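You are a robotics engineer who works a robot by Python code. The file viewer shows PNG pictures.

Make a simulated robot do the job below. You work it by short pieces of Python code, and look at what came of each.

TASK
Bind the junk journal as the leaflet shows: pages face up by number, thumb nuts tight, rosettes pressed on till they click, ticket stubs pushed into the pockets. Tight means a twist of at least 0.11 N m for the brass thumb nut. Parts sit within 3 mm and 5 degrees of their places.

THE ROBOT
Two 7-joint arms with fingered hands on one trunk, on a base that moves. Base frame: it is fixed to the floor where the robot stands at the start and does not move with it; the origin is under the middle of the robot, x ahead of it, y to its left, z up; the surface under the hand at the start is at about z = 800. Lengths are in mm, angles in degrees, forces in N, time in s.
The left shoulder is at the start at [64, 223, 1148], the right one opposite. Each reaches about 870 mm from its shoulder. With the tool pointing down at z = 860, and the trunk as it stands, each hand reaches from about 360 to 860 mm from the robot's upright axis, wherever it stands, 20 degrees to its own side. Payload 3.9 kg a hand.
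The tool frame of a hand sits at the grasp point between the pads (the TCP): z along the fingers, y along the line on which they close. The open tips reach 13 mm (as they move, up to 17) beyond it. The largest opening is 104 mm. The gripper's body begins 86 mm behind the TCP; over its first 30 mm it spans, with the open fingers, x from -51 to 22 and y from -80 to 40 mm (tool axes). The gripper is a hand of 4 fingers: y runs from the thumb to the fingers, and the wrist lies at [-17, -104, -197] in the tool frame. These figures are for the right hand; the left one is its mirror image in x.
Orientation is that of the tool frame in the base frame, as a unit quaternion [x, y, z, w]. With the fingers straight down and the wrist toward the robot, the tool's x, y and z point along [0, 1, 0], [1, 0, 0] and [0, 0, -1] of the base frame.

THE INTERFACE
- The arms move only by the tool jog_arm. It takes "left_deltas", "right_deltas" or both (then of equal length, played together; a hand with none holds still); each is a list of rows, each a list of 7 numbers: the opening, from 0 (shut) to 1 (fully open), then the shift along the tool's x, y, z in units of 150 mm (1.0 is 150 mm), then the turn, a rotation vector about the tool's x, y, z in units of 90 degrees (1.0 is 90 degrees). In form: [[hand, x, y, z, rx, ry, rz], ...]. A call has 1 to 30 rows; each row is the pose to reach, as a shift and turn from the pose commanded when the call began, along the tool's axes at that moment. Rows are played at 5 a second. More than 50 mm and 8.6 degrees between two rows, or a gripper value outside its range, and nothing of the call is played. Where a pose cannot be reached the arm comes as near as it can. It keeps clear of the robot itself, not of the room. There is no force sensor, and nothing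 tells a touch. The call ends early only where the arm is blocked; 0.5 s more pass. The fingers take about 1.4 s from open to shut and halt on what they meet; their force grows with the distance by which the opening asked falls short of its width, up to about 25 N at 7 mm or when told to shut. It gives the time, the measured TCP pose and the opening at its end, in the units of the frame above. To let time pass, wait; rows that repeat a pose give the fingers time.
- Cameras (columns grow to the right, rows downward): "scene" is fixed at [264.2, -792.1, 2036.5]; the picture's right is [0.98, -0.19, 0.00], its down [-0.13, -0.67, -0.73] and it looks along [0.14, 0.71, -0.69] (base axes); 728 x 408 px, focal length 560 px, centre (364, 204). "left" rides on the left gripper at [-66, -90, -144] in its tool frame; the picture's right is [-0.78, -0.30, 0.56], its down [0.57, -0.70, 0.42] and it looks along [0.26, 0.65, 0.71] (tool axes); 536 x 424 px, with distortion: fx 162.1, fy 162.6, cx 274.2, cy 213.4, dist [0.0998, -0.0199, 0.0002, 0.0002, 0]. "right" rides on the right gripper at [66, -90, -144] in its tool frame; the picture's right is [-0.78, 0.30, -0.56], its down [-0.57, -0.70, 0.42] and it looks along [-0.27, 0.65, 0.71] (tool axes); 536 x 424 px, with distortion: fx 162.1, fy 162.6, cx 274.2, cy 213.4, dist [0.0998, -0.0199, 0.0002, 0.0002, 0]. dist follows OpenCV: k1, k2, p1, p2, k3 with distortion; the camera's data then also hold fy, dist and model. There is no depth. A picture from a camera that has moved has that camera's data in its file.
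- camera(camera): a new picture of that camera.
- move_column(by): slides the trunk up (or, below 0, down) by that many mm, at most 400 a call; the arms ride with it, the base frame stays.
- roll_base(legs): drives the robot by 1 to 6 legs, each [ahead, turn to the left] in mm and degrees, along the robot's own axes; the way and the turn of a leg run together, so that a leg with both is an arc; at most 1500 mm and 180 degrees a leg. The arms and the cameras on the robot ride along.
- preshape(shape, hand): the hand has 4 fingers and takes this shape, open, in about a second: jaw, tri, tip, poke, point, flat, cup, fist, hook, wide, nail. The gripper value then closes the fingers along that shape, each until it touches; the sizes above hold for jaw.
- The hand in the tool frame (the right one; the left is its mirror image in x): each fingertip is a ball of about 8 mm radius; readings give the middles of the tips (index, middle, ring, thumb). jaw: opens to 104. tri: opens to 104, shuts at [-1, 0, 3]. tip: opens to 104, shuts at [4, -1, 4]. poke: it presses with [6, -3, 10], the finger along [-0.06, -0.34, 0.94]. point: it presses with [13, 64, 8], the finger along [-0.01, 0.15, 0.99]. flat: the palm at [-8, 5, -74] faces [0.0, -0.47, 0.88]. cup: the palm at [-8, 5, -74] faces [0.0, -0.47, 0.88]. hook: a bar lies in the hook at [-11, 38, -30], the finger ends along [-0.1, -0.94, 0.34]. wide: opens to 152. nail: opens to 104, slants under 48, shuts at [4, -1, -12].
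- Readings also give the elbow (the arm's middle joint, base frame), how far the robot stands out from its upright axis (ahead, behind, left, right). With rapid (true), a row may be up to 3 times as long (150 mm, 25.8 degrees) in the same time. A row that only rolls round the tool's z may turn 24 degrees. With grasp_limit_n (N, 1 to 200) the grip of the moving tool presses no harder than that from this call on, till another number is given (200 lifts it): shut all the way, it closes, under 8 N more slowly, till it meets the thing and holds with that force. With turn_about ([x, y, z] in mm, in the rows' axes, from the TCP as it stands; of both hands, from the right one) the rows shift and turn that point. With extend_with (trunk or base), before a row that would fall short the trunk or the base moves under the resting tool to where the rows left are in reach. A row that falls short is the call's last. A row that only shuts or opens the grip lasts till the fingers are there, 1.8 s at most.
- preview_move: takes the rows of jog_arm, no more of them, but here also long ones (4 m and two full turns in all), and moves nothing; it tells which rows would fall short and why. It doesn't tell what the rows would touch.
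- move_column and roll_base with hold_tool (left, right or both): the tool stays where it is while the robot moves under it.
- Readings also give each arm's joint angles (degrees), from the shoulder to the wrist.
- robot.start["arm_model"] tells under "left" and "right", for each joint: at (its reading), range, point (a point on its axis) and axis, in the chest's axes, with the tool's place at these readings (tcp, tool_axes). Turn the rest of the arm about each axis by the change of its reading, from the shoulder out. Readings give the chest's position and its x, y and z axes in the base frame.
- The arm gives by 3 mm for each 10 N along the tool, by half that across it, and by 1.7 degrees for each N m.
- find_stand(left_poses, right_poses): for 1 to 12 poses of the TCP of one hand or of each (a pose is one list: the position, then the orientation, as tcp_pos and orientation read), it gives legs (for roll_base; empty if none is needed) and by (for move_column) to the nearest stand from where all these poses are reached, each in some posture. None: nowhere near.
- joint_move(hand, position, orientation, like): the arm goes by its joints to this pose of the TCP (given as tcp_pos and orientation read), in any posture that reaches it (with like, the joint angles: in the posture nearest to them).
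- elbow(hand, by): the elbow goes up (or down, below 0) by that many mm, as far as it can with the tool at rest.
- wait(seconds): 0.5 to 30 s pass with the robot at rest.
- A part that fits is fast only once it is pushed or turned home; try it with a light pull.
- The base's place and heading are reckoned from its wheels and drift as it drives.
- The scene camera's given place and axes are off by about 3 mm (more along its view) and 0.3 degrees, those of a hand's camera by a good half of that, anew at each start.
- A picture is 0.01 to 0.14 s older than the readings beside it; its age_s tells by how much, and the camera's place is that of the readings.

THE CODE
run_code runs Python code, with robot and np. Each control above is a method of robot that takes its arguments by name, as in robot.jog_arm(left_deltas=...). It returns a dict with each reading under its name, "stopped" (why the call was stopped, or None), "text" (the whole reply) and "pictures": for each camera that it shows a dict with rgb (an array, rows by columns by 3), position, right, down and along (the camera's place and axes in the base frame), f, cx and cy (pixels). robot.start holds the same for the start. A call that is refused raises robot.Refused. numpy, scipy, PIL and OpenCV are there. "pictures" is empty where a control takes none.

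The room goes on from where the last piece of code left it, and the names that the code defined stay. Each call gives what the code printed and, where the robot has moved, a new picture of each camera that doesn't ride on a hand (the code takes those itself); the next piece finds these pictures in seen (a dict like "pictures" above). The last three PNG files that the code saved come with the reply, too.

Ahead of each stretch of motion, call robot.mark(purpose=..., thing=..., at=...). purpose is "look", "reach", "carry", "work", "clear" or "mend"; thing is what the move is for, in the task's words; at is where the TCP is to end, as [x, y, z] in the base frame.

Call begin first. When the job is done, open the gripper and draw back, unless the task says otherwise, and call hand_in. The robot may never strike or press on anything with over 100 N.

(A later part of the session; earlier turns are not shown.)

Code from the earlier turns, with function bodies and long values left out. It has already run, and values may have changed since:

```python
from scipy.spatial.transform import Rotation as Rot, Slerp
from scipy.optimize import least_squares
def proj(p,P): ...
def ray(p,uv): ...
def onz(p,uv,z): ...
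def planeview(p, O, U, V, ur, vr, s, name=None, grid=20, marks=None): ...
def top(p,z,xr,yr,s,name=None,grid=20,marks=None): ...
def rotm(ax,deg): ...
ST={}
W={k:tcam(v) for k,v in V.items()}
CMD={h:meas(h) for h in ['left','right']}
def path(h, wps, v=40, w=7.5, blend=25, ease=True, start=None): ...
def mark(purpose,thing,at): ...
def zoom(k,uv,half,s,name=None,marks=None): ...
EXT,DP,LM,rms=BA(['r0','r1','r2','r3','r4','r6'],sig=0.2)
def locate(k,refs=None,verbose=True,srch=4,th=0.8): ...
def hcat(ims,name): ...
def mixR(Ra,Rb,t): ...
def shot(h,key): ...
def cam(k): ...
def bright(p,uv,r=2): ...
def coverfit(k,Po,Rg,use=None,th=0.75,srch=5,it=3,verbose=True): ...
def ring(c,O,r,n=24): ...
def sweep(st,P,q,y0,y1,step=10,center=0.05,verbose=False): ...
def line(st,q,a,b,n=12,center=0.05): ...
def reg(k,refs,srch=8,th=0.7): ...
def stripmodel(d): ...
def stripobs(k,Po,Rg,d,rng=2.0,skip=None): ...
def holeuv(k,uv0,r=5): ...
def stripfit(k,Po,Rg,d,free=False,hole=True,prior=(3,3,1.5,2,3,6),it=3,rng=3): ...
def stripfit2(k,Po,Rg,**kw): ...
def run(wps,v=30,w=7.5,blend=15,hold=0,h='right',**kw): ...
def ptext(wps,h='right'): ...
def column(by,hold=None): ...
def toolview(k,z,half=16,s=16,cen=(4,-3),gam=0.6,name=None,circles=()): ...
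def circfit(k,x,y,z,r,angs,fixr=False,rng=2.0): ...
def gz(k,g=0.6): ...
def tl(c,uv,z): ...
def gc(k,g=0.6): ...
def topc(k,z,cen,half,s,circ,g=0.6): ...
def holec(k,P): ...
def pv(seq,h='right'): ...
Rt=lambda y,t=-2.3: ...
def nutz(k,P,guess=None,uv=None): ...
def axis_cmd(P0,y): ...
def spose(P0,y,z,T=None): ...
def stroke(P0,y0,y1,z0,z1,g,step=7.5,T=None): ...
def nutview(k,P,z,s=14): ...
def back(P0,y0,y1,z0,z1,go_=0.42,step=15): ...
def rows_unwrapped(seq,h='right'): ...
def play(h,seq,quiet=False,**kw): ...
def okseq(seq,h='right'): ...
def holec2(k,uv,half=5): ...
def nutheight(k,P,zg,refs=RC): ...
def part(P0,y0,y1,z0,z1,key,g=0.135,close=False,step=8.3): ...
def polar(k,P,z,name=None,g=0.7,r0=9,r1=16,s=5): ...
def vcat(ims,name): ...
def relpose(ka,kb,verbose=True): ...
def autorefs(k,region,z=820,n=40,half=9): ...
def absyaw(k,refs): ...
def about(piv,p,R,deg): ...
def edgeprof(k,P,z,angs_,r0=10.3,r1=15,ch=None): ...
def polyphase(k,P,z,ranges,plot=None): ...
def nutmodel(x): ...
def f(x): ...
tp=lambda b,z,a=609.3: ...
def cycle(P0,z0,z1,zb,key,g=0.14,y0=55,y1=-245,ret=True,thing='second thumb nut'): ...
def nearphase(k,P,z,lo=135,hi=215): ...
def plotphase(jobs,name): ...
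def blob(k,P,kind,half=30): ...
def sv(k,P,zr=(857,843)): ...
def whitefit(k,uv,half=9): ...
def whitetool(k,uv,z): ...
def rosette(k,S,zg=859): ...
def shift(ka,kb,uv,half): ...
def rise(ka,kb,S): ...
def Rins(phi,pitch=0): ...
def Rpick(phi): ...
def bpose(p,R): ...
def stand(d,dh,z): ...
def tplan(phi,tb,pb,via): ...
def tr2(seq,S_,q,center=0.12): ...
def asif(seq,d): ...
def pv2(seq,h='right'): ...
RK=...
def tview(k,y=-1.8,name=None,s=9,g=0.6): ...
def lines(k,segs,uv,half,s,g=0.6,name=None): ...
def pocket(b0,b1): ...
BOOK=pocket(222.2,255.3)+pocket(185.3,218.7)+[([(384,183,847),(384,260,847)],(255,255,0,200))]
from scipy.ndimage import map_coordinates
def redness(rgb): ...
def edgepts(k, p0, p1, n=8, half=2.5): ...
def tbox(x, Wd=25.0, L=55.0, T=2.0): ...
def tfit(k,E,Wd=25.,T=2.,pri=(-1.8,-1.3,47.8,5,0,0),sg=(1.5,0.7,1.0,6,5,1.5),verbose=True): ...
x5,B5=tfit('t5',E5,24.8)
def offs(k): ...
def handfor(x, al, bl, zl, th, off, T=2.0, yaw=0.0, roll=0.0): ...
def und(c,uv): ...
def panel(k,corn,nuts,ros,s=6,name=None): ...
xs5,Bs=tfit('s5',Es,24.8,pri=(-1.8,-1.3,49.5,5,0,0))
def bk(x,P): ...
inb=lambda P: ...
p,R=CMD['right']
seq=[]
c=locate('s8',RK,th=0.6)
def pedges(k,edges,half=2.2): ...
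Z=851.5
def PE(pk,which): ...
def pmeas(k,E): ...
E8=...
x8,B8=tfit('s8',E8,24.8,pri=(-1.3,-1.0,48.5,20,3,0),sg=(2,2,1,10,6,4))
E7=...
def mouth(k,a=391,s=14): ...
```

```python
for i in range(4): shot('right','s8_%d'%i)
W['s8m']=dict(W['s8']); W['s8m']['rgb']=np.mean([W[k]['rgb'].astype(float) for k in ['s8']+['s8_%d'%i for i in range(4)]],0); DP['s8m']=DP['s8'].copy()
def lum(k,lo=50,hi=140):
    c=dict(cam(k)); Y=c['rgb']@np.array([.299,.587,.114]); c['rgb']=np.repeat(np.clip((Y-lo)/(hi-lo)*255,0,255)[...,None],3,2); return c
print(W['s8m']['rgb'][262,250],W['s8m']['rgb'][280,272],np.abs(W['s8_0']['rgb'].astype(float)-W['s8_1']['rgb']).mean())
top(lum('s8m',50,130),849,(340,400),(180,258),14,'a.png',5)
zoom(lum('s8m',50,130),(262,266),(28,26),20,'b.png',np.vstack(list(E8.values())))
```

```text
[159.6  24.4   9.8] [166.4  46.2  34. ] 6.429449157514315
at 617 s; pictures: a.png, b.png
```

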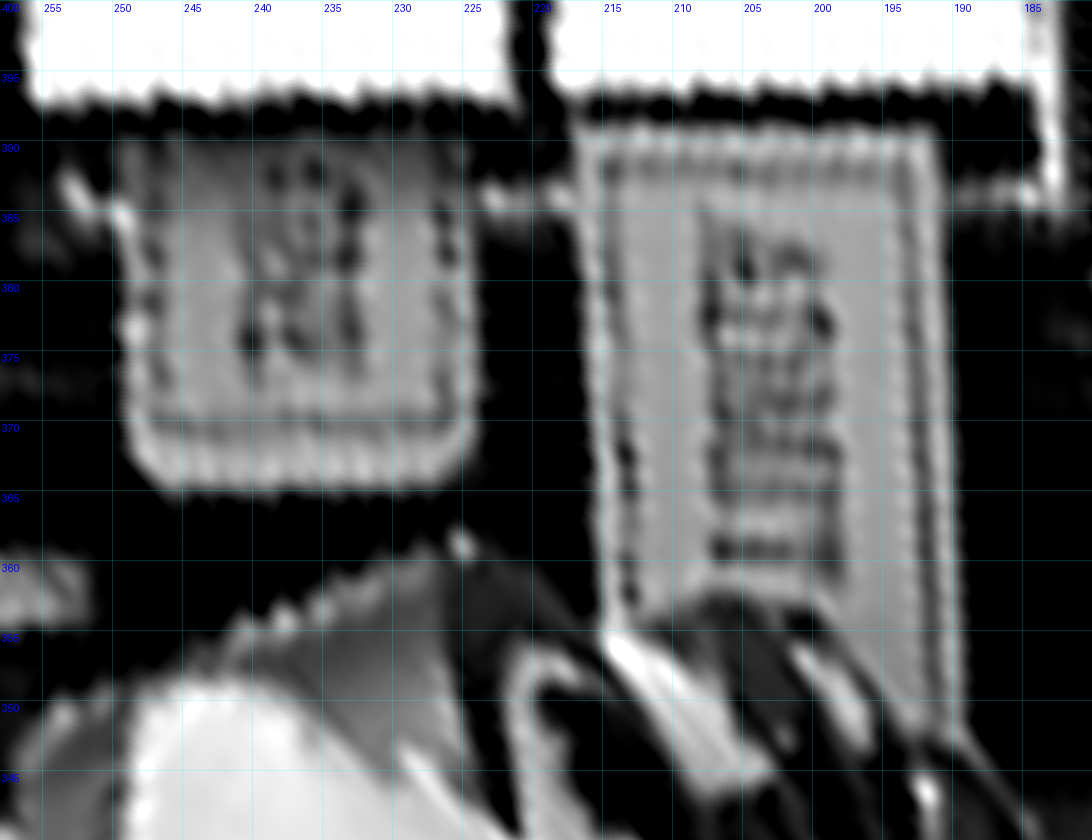

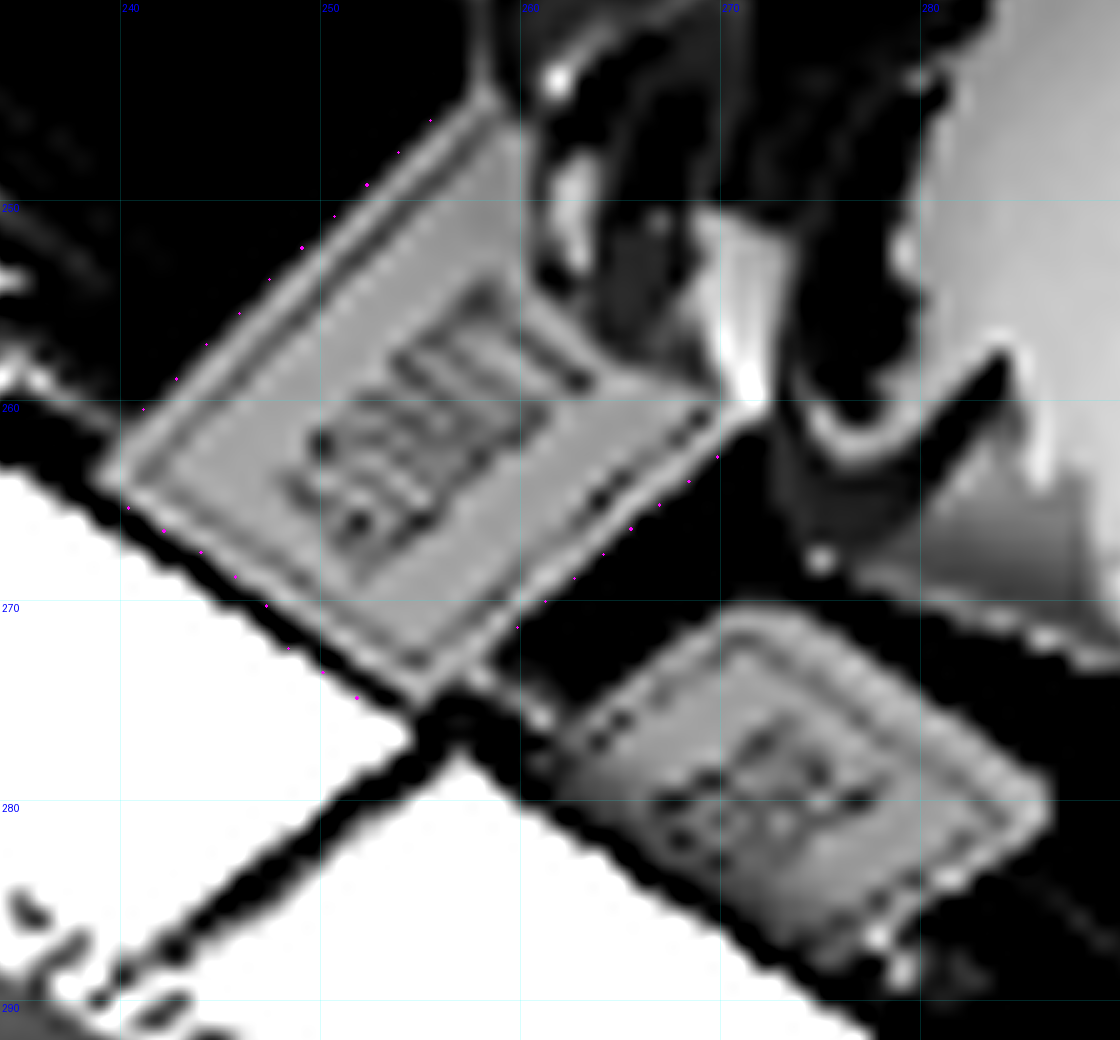

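```python
def ridge(k,A,B,n=10,half=1.1):
    Y=W[k]['rgb'].astype(float)@np.array([.299,.587,.114]); A=np.array(A,float);B=np.array(B,float)
    d=(B-A)/np.linalg.norm(B-A); nr=np.array([d[1],-d[0]]); s=np.arange(-half,half+1e-6,0.05); out=[]
    for t in np.linspace(0,1,n):
        q=A+(B-A)*t
        P=np.mean([map_coordinates(Y,[(q+o*d)[1]+s*nr[1],(q+o*d)[0]+s*nr[0]],order=3) for o in np.linspace(-1.5,1.5,7)],0)
        i=np.argmin(P)
        if 0<i<len(s)-1: out.append(q+s[i]*nr)
    return np.array(out)
c=cam('s8m'); pj=lambda a,b:proj(c,np.array([a,b,849.]))
R1=ridge('s8m',pj(373,226.4),pj(384,226.4),6); L1=ridge('s8m',pj(373,247.1),pj(384,247.1),6); K1=ridge('s8m',pj(369.7,230),pj(369.7,243),6)
for n,U in (('R',R1),('L',L1),('K',K1)): print(n,np.array([onz(c,u,849)[:2] for u in U]).mean(0))
def tframe(x,Wf,ins=2.1,T=2.):
    Rr=Rot.from_euler('xzy',[x[3],x[4],x[5]],degrees=True).as_matrix(); O=np.array([x[0],x[1],3.]); f=lambda u,w_:O+Rr@np.array([u,-T/2,w_]); zl=x[2]-3-ins
    return {'R':(f(Wf/2,zl-38),f(Wf/2,zl-3)),'L':(f(-Wf/2,zl-28),f(-Wf/2,zl-3)),'F':(f(Wf/2-3,zl),f(-Wf/2+3,zl))}
def ffit(k,x0,pri,sg,Wf=20.7,use='RLF',E=None,verbose=True):
    c=cam(k); TT=lambda p:c['tcp']+c['R']@p; C=c['R'].T@(c['position']-c['tcp']); x=np.array(x0,float); pri=np.array(pri,float); sg=np.array(sg,float)
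    for it in range(1 if E else 2):
        Ee=E or {n:ridge(k,proj(c,TT(A)),proj(c,TT(B)),10) for n,(A,B) in tframe(x,Wf).items() if n in use}
        rays={n:np.array([c['R'].T@ray(c,u) for u in U]) for n,U in Ee.items() if len(U)}
        def f(x):
            B=tframe(x,Wf); r=[]
            for n,D in rays.items():
                nn=np.cross(B[n][0]-C,B[n][1]-C); nn/=np.linalg.norm(nn); r+=list((D@nn)*165/0.2)
            return np.r_[r,(x-pri)/sg]
        s=least_squares(f,x,loss='soft_l1'); x=s.x
    B=tbox(x,24.8); Rr=c['R']@Rot.from_euler('xzy',x[3:],degrees=True).as_matrix()
    if verbose: print(k,'x',x,'rms %.2f'%(np.sqrt(np.mean(s.fun[:-6]**2))*0.2),{n:len(U) for n,U in Ee.items()},'\n   tip R',TT(B['Rb'][1]),'L',TT(B['Lb'][1]),'nose-down %.1f yaw %.1f roll %.1f'%(-np.degrees(np.arcsin(Rr[2,2])),np.degrees(np.arctan2(Rr[1,2],Rr[0,2])),-np.degrees(np.arcsin(Rr[2,0]))))
    return x,Ee
Ef={'R':ridge('s8m',pj(351,191.4),pj(385,193.3),14),'L':ridge('s8m',pj(359,213),pj(385,214.8),12),'F':ridge('s8m',pj(388.2,196),pj(388,212),8)}
for zl in (47.5,48.5,49.5):
    xf,_=ffit('s8m',x8,(-1,-0.8,zl,20,4,-2),(2,1,0.5,10,6,4),E=Ef)
for k,x0,zl in (('t5',x5,47.8),('t6',x5,47.8),('s5',xs5,49.5)):
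    ffit(k,x0,(-1.4,-1.2,zl,7,3,0),(2,0.7,0.5,10,6,2))
for k in ('t6','t7'):
    ffit(k,x5,x5,(.01,.01,.01,10,.01,.01),use='R')
```

```text
R [378.39 226.23]
L [378.38 246.92]
K [369.66 236.47]
s8m x [-0.56 -0.89 47.55 20.26  5.32 -3.3 ] rms 0.06 {'R': 14, 'L': 12, 'F': 8} 
   tip R [388.01 190.81 848.58] L [387.1  215.56 849.73] nose-down -3.7 yaw 1.9 roll 2.7
s8m x [-0.58 -0.88 48.52 19.16  5.72 -3.85] rms 0.05 {'R': 14, 'L': 12, 'F': 8} 
   tip R [389.07 191.23 847.61] L [387.98 215.97 848.99] nose-down -2.5 yaw 2.4 roll 3.2
s8m x [-0.6  -0.87 49.49 18.11  6.12 -4.36] rms 0.05 {'R': 14, 'L': 12, 'F': 8} 
   tip R [390.11 191.64 846.66] L [388.87 216.36 848.27] nose-down -1.5 yaw 2.8 roll 3.7
t5 x [-0.59 -1.02 47.8   6.43  0.66 -1.19] rms 0.12 {'R': 9, 'L': 10, 'F': 10} 
   tip R [383.   227.97 861.09] L [382.52 252.77 861.5 ] nose-down 1.6 yaw 1.1 roll 0.9
t6 x [-0.22 -1.08 47.8  10.68 -1.    0.35] rms 0.13 {'R': 10, 'L': 10, 'F': 0} 
   tip R [388.02 225.23 851.94] L [387.87 249.95 850.04] nose-down 1.2 yaw 0.2 roll -4.4
s5 x [-1.17 -0.34 49.52  8.37  2.54 -0.4 ] rms 0.14 {'R': 10, 'L': 8, 'F': 10} 
   tip R [383.38 189.36 855.08] L [383.18 214.16 854.59] nose-down 3.6 yaw 0.4 roll -1.1
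t6 x [-1.44 -1.25 47.84  7.27  3.43 -0.07] rms 0.27 {'R': 10} 
   tip R [387.79 226.18 848.41] L [387.86 250.98 848.42] nose-down 4.6 yaw -0.2 roll 0.0
t7 x [-1.44 -1.25 47.84  7.41  3.43 -0.07] rms 0.28 {'R': 8} 
   tip R [404.08 225.94 846.63] L [403.94 250.74 846.71] nose-down 1.8 yaw 0.3 roll 0.2
at 617 s; pictures: none, as the robot has not moved
```

```python
xf,_=ffit('s8m',x8,(-1,-0.8,47.0,20,4,-2),(2,1,0.3,10,6,4),E=Ef)
OF=(np.array([-2.3,2.9,0.8]),offs('s8')[1])
wp=[handfor(xf,al,200.5,zl,th,OF,yaw=0.7)+(0,) for al,zl,th in ((386.8,848.6,3.5),(387,845.5,5))]
for q in wp: print(q[0],np.degrees(np.arcsin(-q[1][2,2])))
mark('mend','ticket stub (line up with the right pocket)',wp[-1][0])
seq=path('right',wp,2.5,2.5,0); print(len(seq))
chk=path('right',wp+[handfor(xf,420,200.5,847,0.5,OF,yaw=0.7)+(0,)],4,4,0); print(pv2(chk))
assert okseq(seq); play('right',seq)
print(ST['right_fingertips'])
def shotm(k,n=4):
    ims=[shot('right',k)['rgb'].astype(float) for i in range(n)]; W[k]['rgb']=np.mean(ims,0)
shotm('s9'); DP['s9']=DP['s8'].copy()
c=locate('s9',RK,th=0.6); print(c['tcp'],offs('s9')[0]); print(pmeas('s9',{**PE(1,'fkrl'),**PE(2,'fkrl')}))
x9,E9=ffit('s9',xf,xf,(1,0.7,0.3,10,6,4))
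lines('s9',BOOK,(250,264),(36,28),14,0.6,'a.png')
top(lum('s9',50,130),849,(340,400),(180,258),14,'b.png',5)
zoom(lum('s9',50,130),(262,266),(28,26),20,'c.png',np.vstack(list(E9.values())))
```

```text
s8m x [-0.54 -0.91 47.02 20.88  5.1  -2.98] rms 0.06 {'R': 14, 'L': 12, 'F': 8} 
   tip R [387.42 190.58 849.11] L [386.61 215.34 850.13] nose-down -4.3 yaw 1.7 roll 2.4
[342.11 196.56 851.94] 23.95422114139436
[342.44 196.56 850.07] 25.451629120699664
6
every row is in reach
right tcp [340.39 196.49 853.3 ] meas-cmd [-2.04 -0.07  3.23] rot [ 0.05 -0.22 -0.29] gap 0.0 q [ 111.   35. -102.  113.  -99.   76.  114.] chest z 1070.8 t 618.8
[[6.9, 3.2, 3.6], [-11.3, 3.0, 2.8], [-30.0, -4.5, -64.4], [0.0, -2.6, 0.9]]
locate [-0.82  2.52 -0.55  0.05  0.04  0.16] {'r1': (-0.61, -0.21), 'r2': (-0.09, -0.01), 'pk': (0.26, 0.87), 'pkc': (2.51, 1.38), 'U': (0.18, 0.07)}
[339.48 199.08 851.5 ] [-2.96  2.52  1.43]
{'1f': (390.38, -0.8), '1k': (423.85, 0.6), '1r': (220.76, 0.3), '1l': (254.04, 0.4), '2f': (390.87, -0.5), '2k': (424.09, -1.4), '2r': (184.17, 0.3), '2l': (216.79, 0.4)}
s9 x [-0.73 -1.07 47.03 22.25  5.13 -2.89] rms 0.06 {'R': 10, 'L': 10, 'F': 10} 
   tip R [386.63 187.64 847.61] L [386.47 212.44 847.56] nose-down 3.3 yaw 0.4 roll -0.1
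at 619 s; pictures: scene, a.png, b.png, c.png
```

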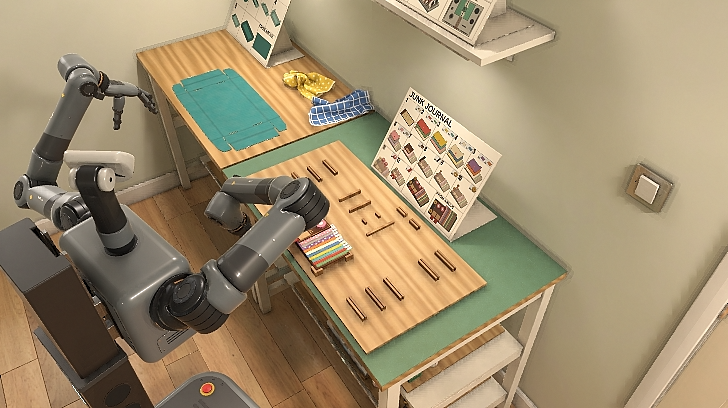

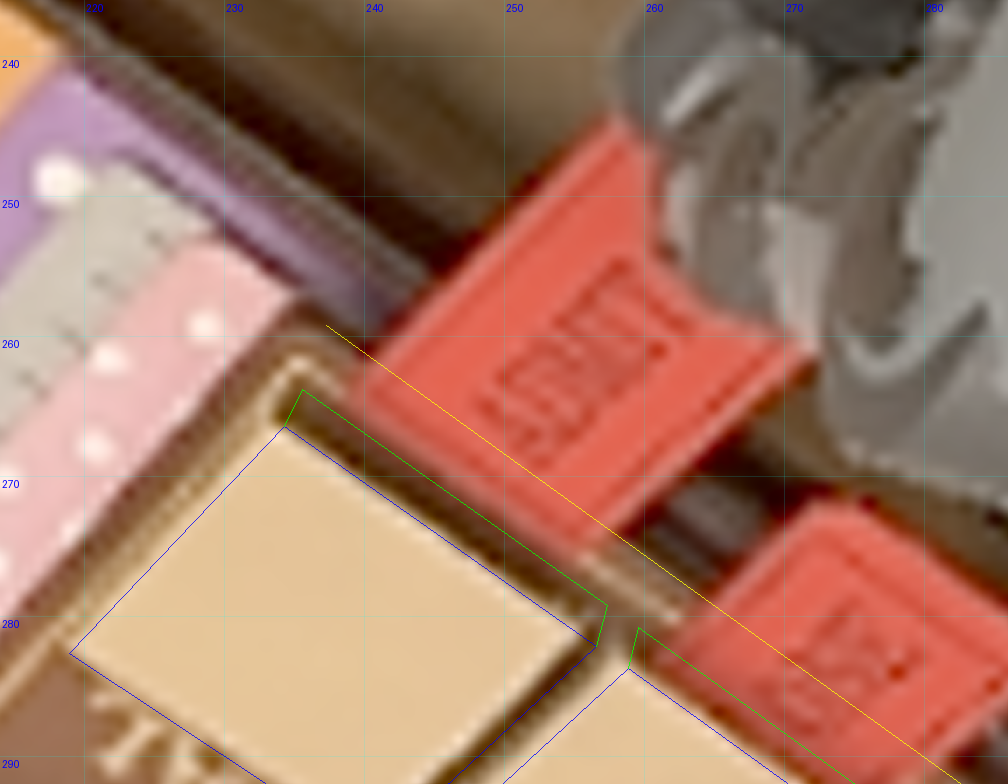

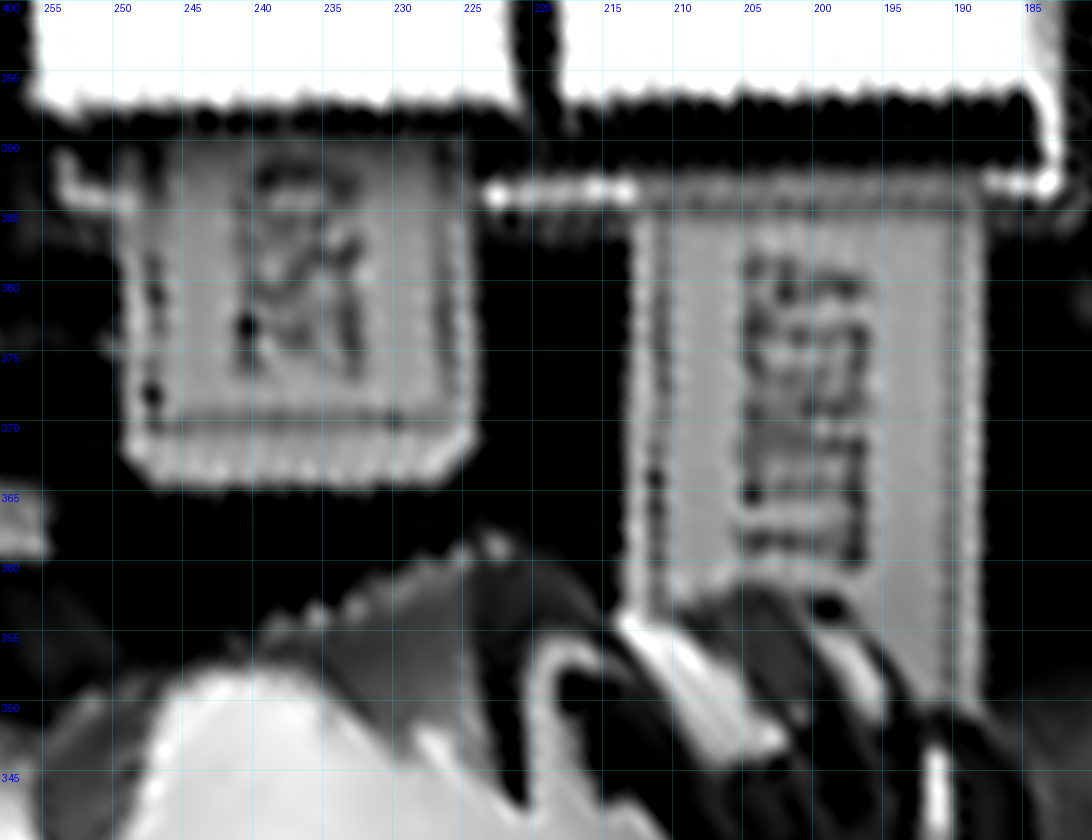

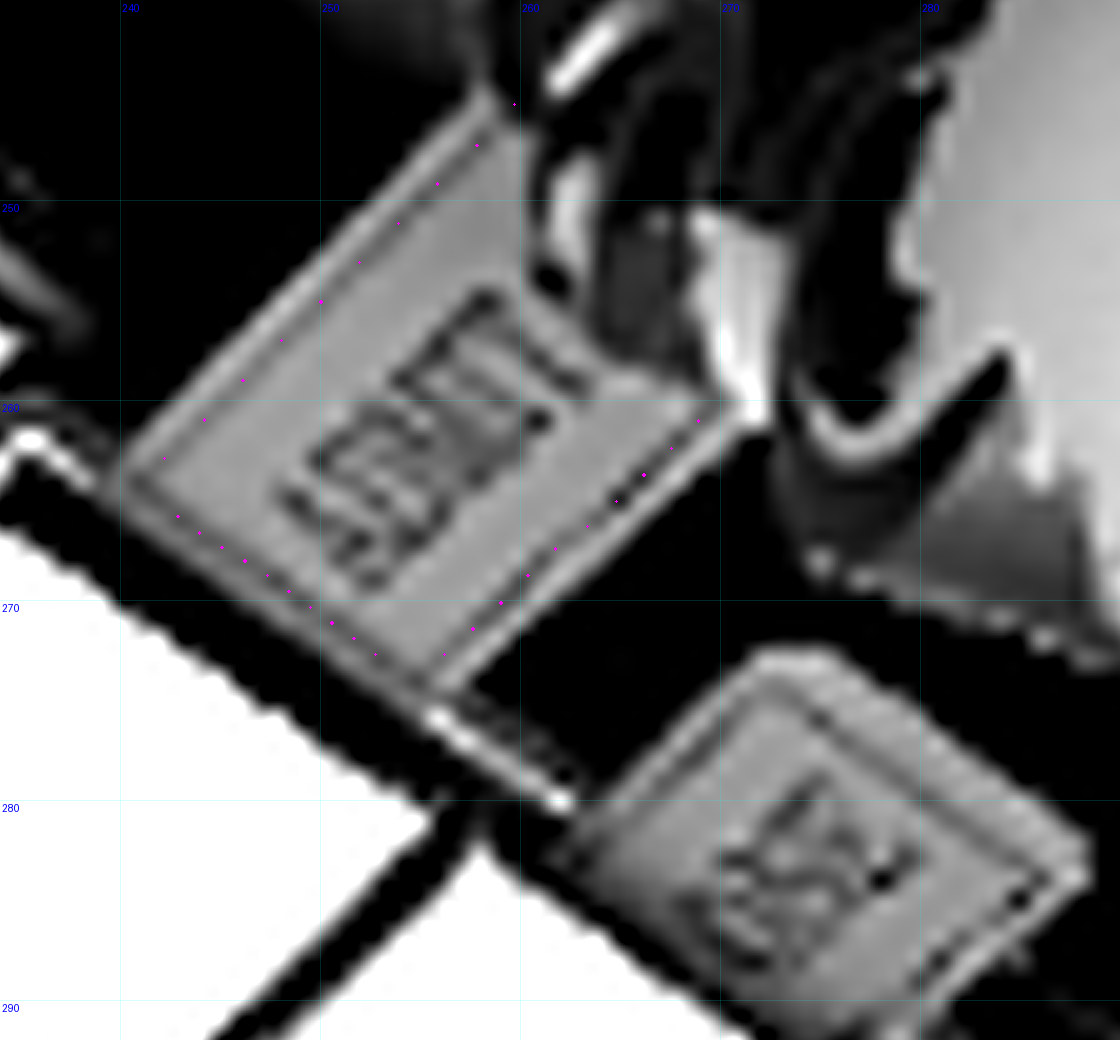

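```python
p,R=CMD['right']
mark('work','ticket stub (push into the right pocket)',[376,196.5,846])
seq=[(p+[d,0,-0.1],R,0) for d in (1.5,3.5,5.5,7.3,8.3)]
assert okseq(seq); play('right',seq)
print(ST['right_fingertips'])
shotm('s10'); DP['s10']=DP['s9'].copy()
c=locate('s10',RK,th=0.6); print(c['tcp'],offs('s10')[0]); print(pmeas('s10',{**PE(1,'fkrl'),**PE(2,'fkrl')}))
x10,E10=ffit('s10',x9,x9,(1,0.7,0.3,10,6,4),use='RL')
lines('s10',BOOK,(250,264),(36,28),14,0.6,'a.png')
top(lum('s10',50,130),849,(340,400),(180,258),14,'b.png',5)
```

```text
right tcp [347.86 196.24 851.  ] meas-cmd [-2.88 -0.32  1.03] rot [ 0.05 -0.22 -0.29] gap 0.0 q [ 111.   36. -102.  112.  -99.   76.  113.] chest z 1070.7 t 619.9
[[6.9, 3.2, 3.6], [-11.3, 3.0, 2.8], [-30.0, -4.5, -64.4], [0.0, -2.6, 0.9]]
locate [-0.08  2.39 -0.26  0.05  0.03  0.11] {'nB': (-0.96, 1.84), 'r1': (-0.54, -0.24), 'r2': (-0.03, -0.03), 'pk': (0.35, 1.03), 'pkc': (2.66, 1.16), 'U': (0.17, 0.09)}
[347.44 198.77 850.94] [-3.3   2.21  0.97]
{'1f': (390.69, -0.6), '1k': (423.71, 0.6), '1r': (220.74, 0.2), '1l': (254.06, 0.3), '2f': (391.36, -0.6), '2k': (424.36, -0.6), '2r': (184.27, 0.2), '2l': (216.72, 0.4)}
s10 x [-0.72 -1.08 47.03 22.9   5.64 -2.92] rms 0.07 {'R': 10, 'L': 10} 
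   tip R [394.58 187.17 847.45] L [394.52 211.97 847.59] nose-down 2.6 yaw 0.2 roll 0.3
at 620 s; pictures: scene, a.png, b.png
```

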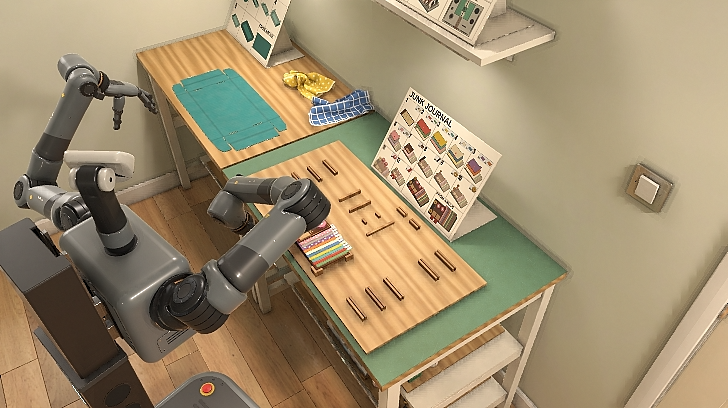

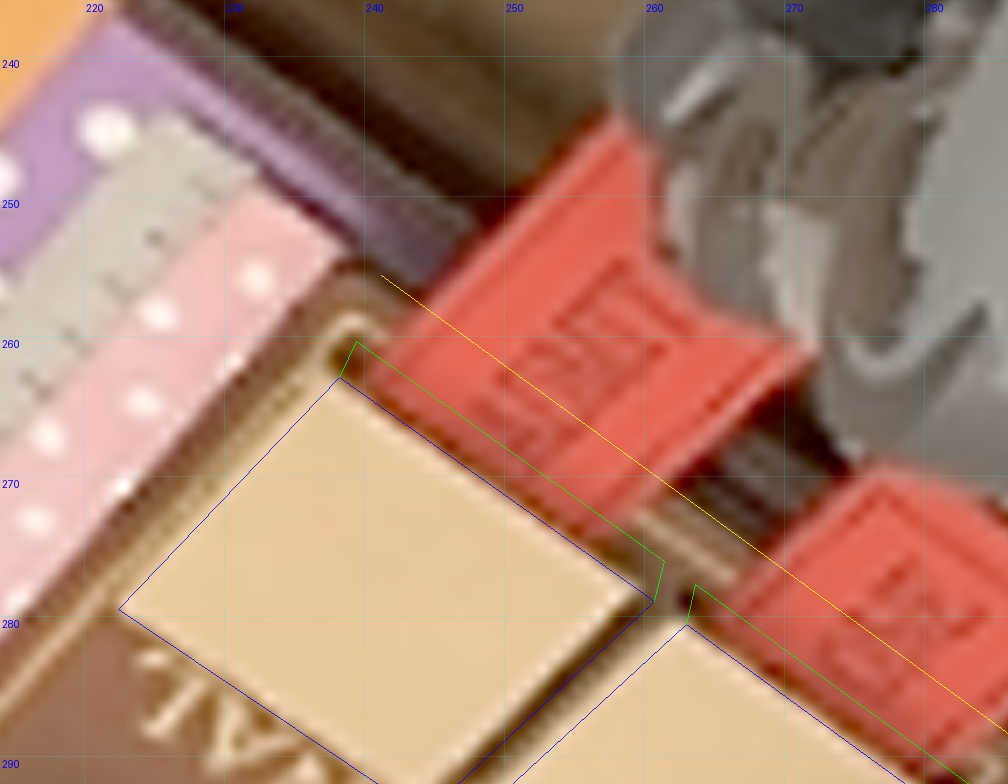

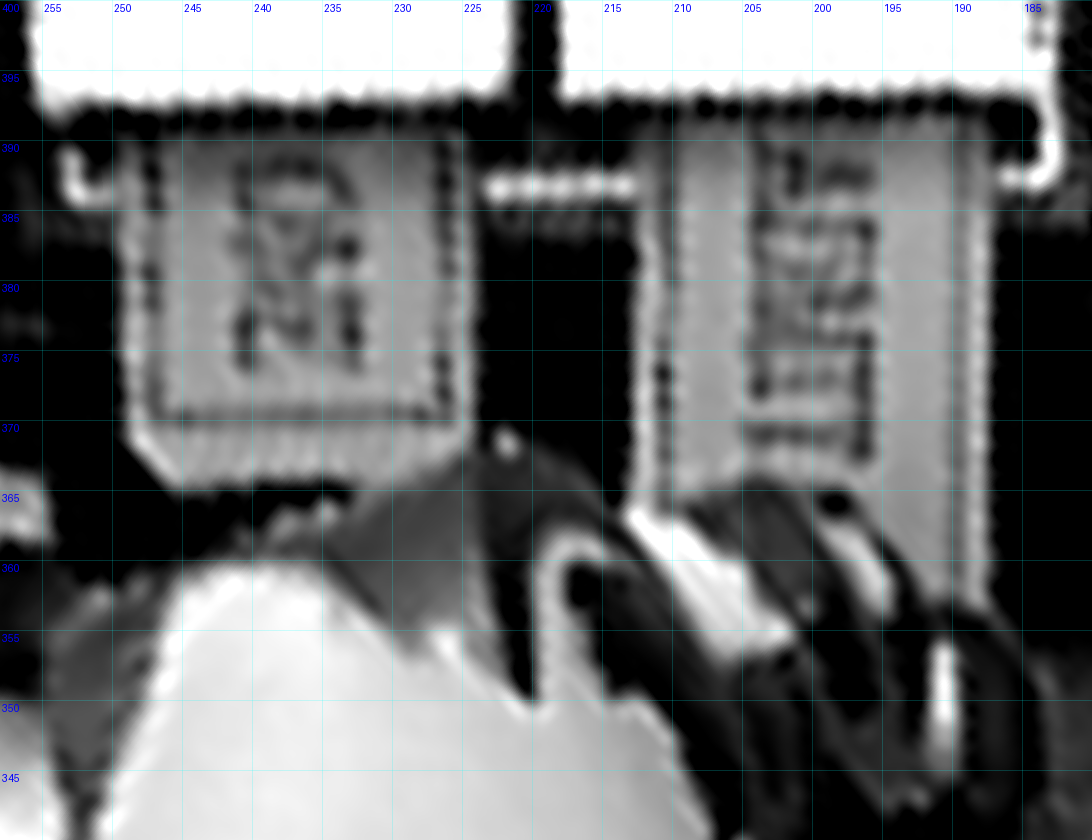

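```python
xx=x10.copy(); xx[3]=21.7; xx[4]=5.2
OF=(np.array([-3.0,2.3,1.1]),offs('s10')[1])
wp=[handfor(xx,al,200.3,zl,th,OF,yaw=0.6)+(0,) for al,zl,th in ((402,846.9,2.2),(410,847.2,0.9),(419.3,847.3,0.3))]
for q in wp: print(q[0],np.degrees(np.arcsin(-q[1][2,2])))
run(wp,v=3.5,w=2,blend=0)
print(ST['right_fingertips'])
shotm('s11'); DP['s11']=DP['s10'].copy()
c=locate('s11',RK,th=0.6); print(c['tcp'],offs('s11')[0]); print(pmeas('s11',{**PE(1,'kl'),**PE(2,'kr')}))
lines('s11',BOOK,(258,256),(36,28),14,0.6,'a.png')
top(lum('s11',50,130),849,(350,410),(180,258),14,'b.png',5)
```

```text
[357.87 196.85 848.78] 23.813490379085582
[365.81 196.84 848.01] 22.51550617650183
[375.09 196.84 847.62] 21.916423137042322
right tcp [373.5  196.32 850.4 ] meas-cmd [-1.59 -0.53  2.78] rot [-0.13  0.26 -0.16] gap 0.0 q [ 111.   36. -103.  110. -103.   75.  112.] chest z 1070.7 t 622.0
[[7.0, 3.6, 3.8], [-11.3, 3.0, 2.8], [-30.0, -4.5, -64.4], [0.0, -2.6, 0.9]]
locate [-0.25  2.34 -0.49  0.04  0.04  0.15] {'nB': (-0.74, 0.69), 'r1': (-0.07, -1.16), 'r2': (0.46, -0.92), 'pk': (0.98, 0.01), 'pkc': (3.6, 0.37), 'U': (0.77, -0.76)}
[373.28 199.29 849.51] [-1.81  2.44  1.89]
{'1k': (425.85, -0.2), '1l': (254.68, 0.3), '2k': (426.39, -0.5), '2r': (184.48, 0.4)}
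at 622 s; pictures: scene, a.png, b.png
```

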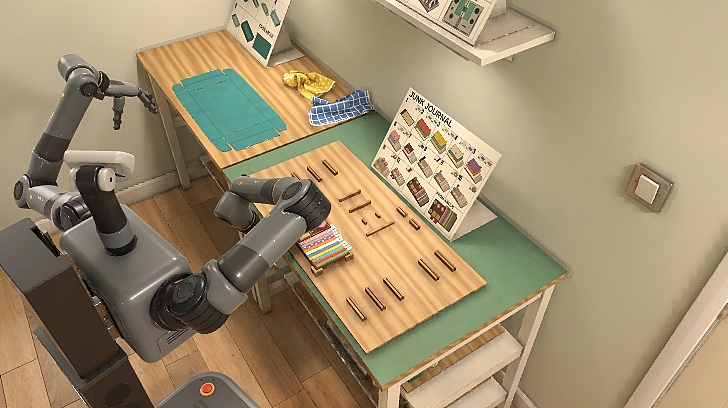

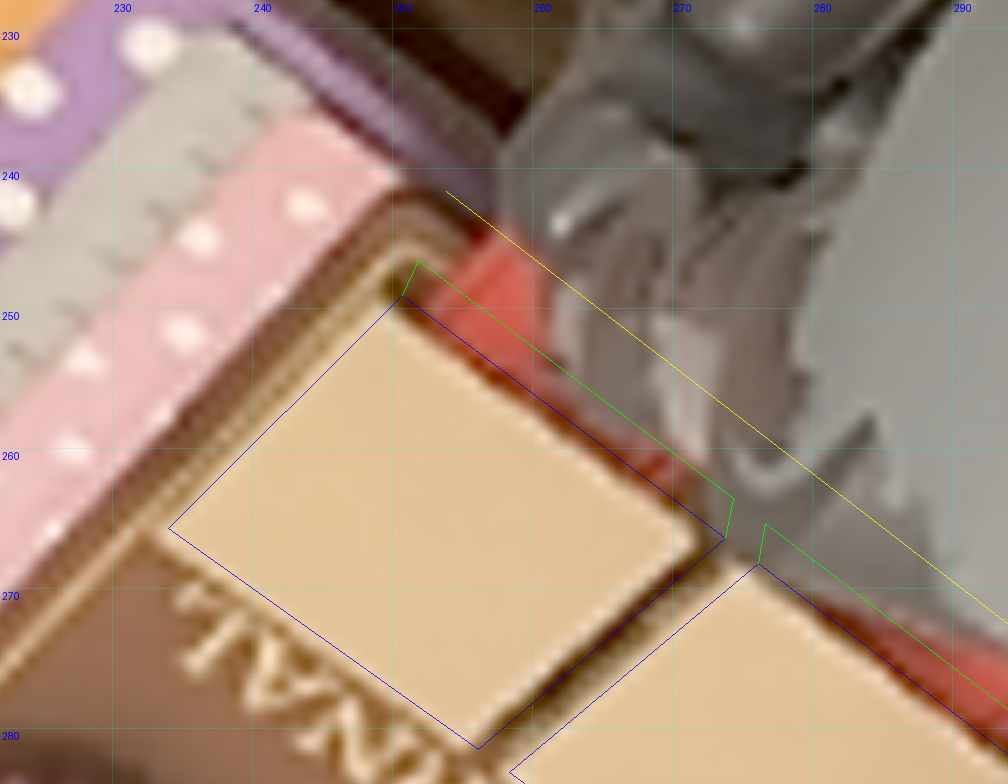

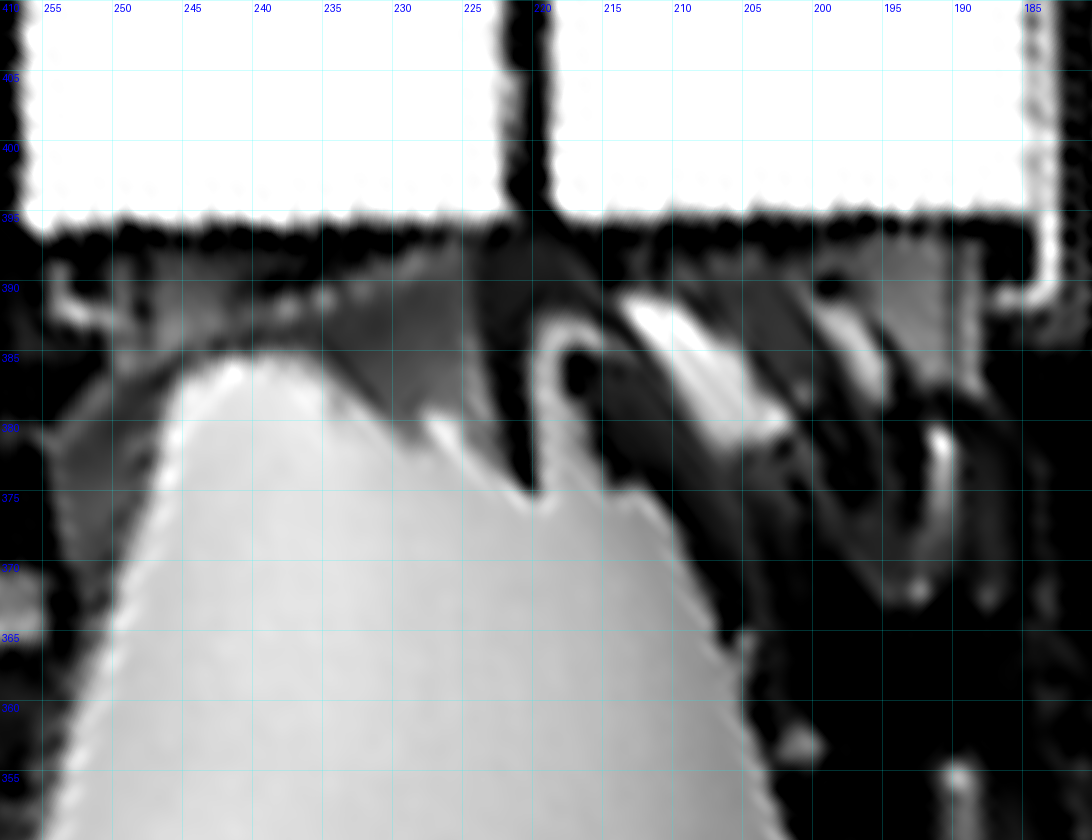

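```python
p,R=CMD['right']; Rpush=W['t10']['cmd'][1]; print(W['t10']['cmd'][0])
mark('work','ticket stub (push home in the right pocket)',[361,196.4,846])
pe=np.array([346.,196.4,846.3])
seq=[(p+[-0.2,0,0],R,0.14),(p+[-0.8,0,0],R,0.14)]+[(p+(pe-p)*t,mixR(R,Rpush,u),0.14) for t,u in ((0.17,0.05),(0.42,0.25),(0.68,0.55),(0.89,0.85),(1,1))]
assert okseq(seq); play('right',seq)
print(ST['right_fingertips'])
shotm('s12'); DP['s12']=DP['s5'].copy()
c=locate('s12',RK,th=0.6); print(c['tcp'],offs('s12')[0]); print(pmeas('s12',{**PE(1,'kl'),**PE(2,'fkrl')}))
lines('s12',BOOK,(258,256),(36,28),14,0.6,'a.png')
top(lum('s12',50,130),849,(350,410),(180,258),14,'b.png',5)
```

```text
[366.   234.42 846.11]
right tcp [343.72 198.27 848.3 ] meas-cmd [-2.28  1.87  2.  ] rot [ 0.2   0.12 -0.17] gap 16.8 q [ 115.   25. -106.  117. -115.   82.  132.] chest z 1069.5 t 624.7
[[8.2, 14.9, 4.0], [-11.1, 15.2, 2.5], [-29.2, -6.6, -53.8], [0.2, -15.8, 2.0]]
locate [-0.21  1.44  0.71  0.03 -0.02  0.14] {'r1': (-0.34, -0.13), 'r2': (0.07, 0.11), 'pk': (0.54, 0.77)}
[343.23 199.24 847.6 ] [-2.77  2.84  1.3 ]
{'1k': (423.93, -1.1), '1l': (253.86, 0.0), '2f': (390.48, -1.3), '2k': (424.57, 0.2), '2r': (183.86, 0.5), '2l': (215.87, 0.4)}
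at 625 s; pictures: scene, a.png, b.png
```

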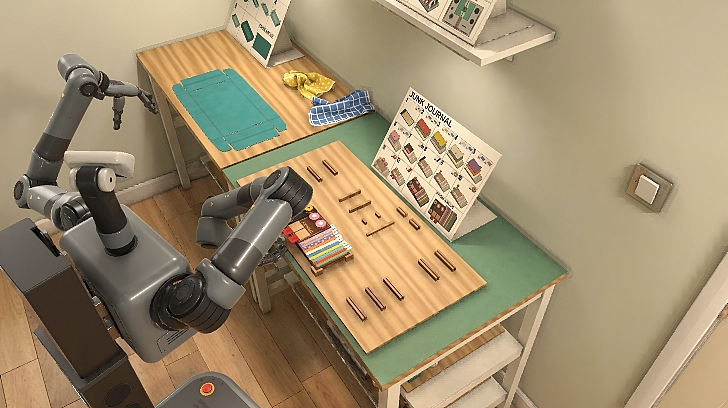

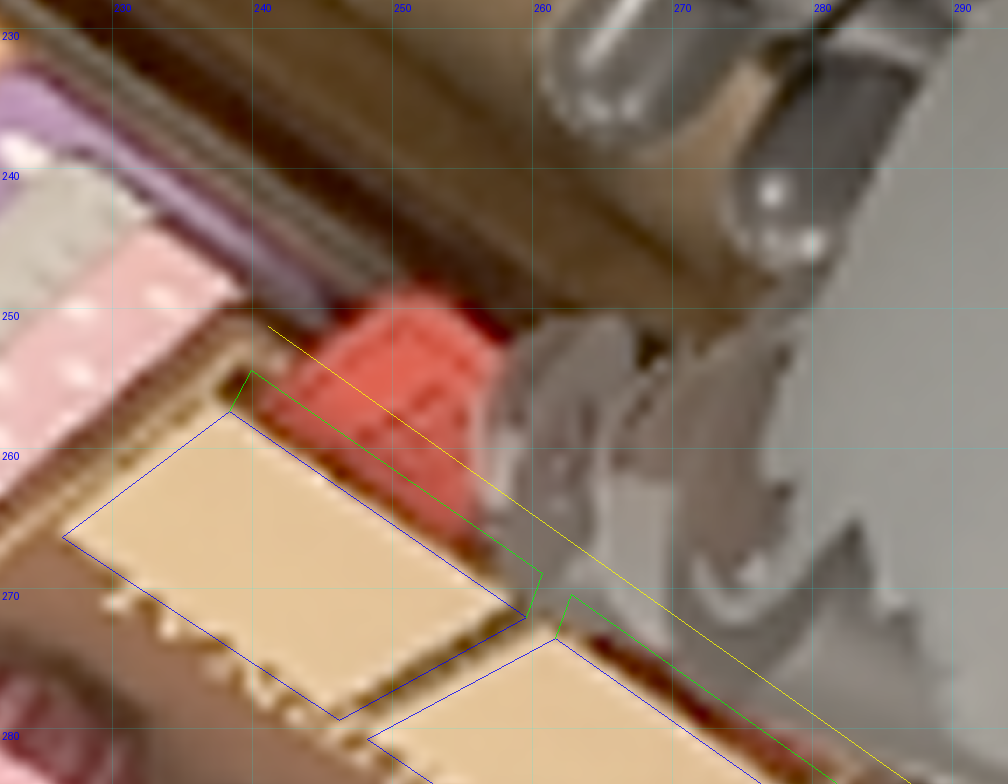

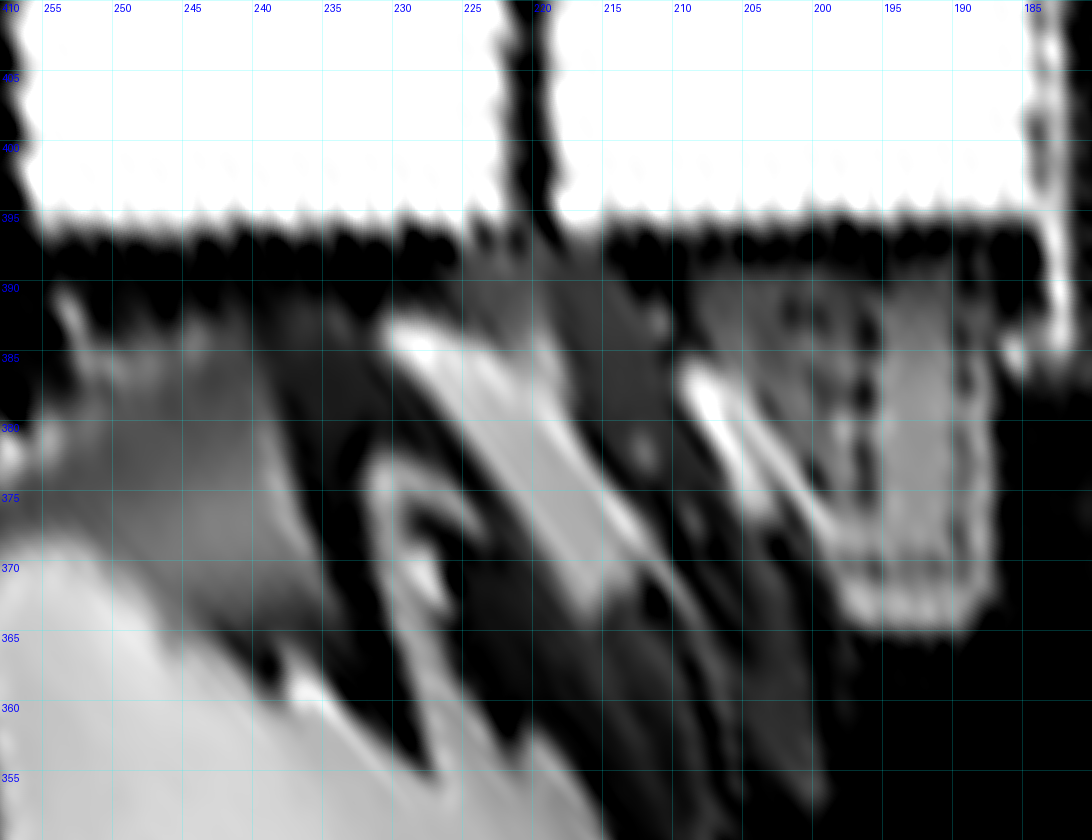

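```python
p,R=CMD['right']; p0=p.copy(); p0[1]=196.0
seq=[(p0+[0.3,0,0],R,0.0),(p0+[1,0,0],R,0.0),(p0+[2.5,0,0],R,0.0)]+[(np.array([a,p0[1],p0[2]]),R,0.0) for a in (351.5,354.5,357,359.3,361.3,363)]
assert okseq(seq); play('right',seq)
print(ST['right_fingertips'])
shotm('s13'); DP['s13']=DP['s12'].copy()
c=locate('s13',RK,th=0.6); print(c['tcp'],offs('s13')[0]); print(pmeas('s13',{**PE(1,'fkl'),**PE(2,'fkrl')}))
lines('s13',BOOK,(258,256),(36,28),14,0.6,'a.png')
top(lum('s13',50,130),849,(350,410),(180,258),14,'b.png',5)
```

```text
right tcp [358.14 197.86 847.2 ] meas-cmd [-4.86  1.86  0.9 ] rot [ 0.18  0.01 -0.06] gap 0.0 q [ 114.   27. -107.  116. -116.   81.  130.] chest z 1070.4 t 627.6
[[7.0, 4.1, 4.0], [-11.2, 0.1, 1.8], [-29.0, -5.1, -65.1], [-0.3, -2.9, 2.3]]
locate [-0.24  1.48  0.04  0.03  0.    0.06] {'r1': (-0.65, -0.34), 'r2': (-0.07, 0.04), 'pk': (0.1, 0.71), 'pkc': (0.55, 0.02)}
[357.72 198.8  847.32] [-5.28  2.8   1.02]
{'1f': (390.27, -0.9), '1k': (424.03, -2.0), '1l': (254.18, 0.5), '2f': (390.91, -0.6), '2k': (424.84, 0.8), '2r': (184.19, 0.5), '2l': (216.45, 0.5)}
at 628 s; pictures: scene, a.png, b.png
```

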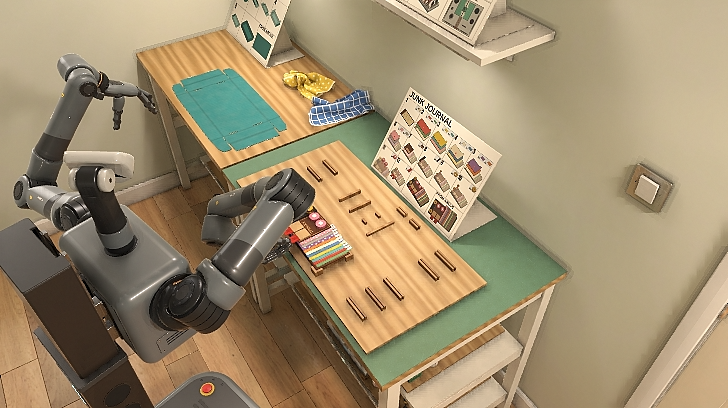

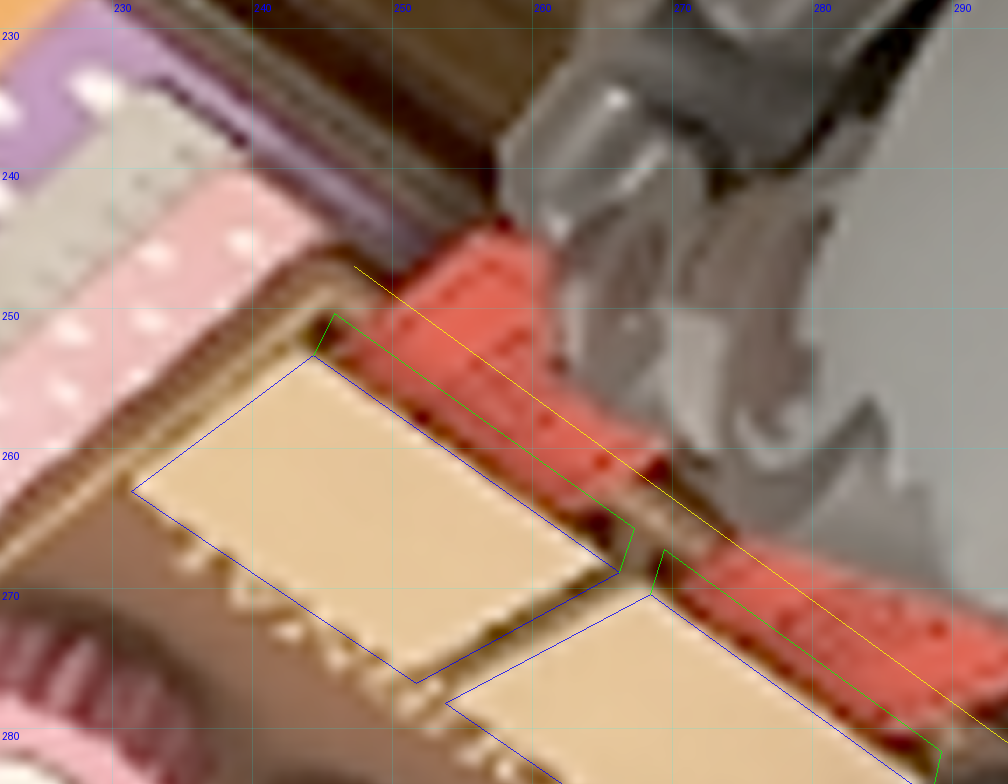

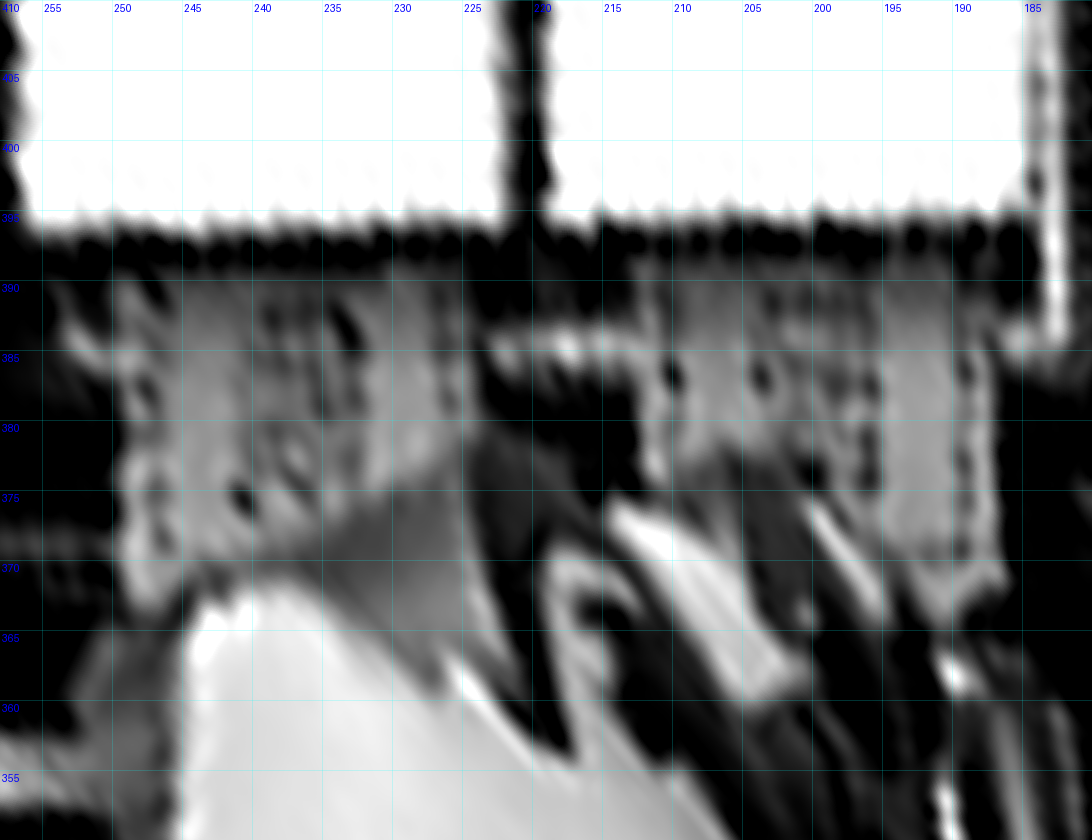

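```python
p,R=CMD['right']
seq=[(p+[d,0,0],R,0.0) for d in (1.5,3.0)]
play('right',seq)
print(ST['right_fingertips'])
shotm('s14'); DP['s14']=DP['s13'].copy()
c=locate('s14',RK,th=0.6); print(c['tcp'],offs('s14')[0]); print(pmeas('s14',{**PE(1,'fkl'),**PE(2,'fkrl')}))
hcat([zoom(gz(k,0.6),(258,256),(24,22),14) for k in ('s13','s14')],'a.png')
hcat([top(lum(k,50,130),849,(355,405),(180,225),14,None,5) for k in ('s12','s13','s14')],'b.png')
```

```text
right tcp [358.01 197.81 847.  ] meas-cmd [-7.99  1.81  0.7 ] rot [0.06 0.22 0.13] gap 0.0 q [ 114.   27. -107.  116. -116.   80.  130.] chest z 1069.7 t 628.5
[[7.3, 2.5, 4.0], [-11.6, -0.7, 2.1], [-30.6, -7.6, -58.6], [-0.1, -7.5, 3.0]]
locate [-0.05  1.88  0.04  0.03  0.01  0.1 ] {'r1': (-1.16, -0.31), 'r2': (-0.68, 0.0), 'pk': (0.06, 0.65), 'pkc': (0.1, 0.08)}
[358.03 199.23 846.56] [-7.97  3.23  0.26]
{'1f': (389.57, -1.1), '1k': (423.52, -1.3), '1l': (254.02, 0.5), '2f': (390.57, -0.9), '2k': (424.35, -0.9), '2r': (184.66, 0.5), '2l': (216.8, 0.4)}
at 629 s; pictures: scene, a.png, b.png
```

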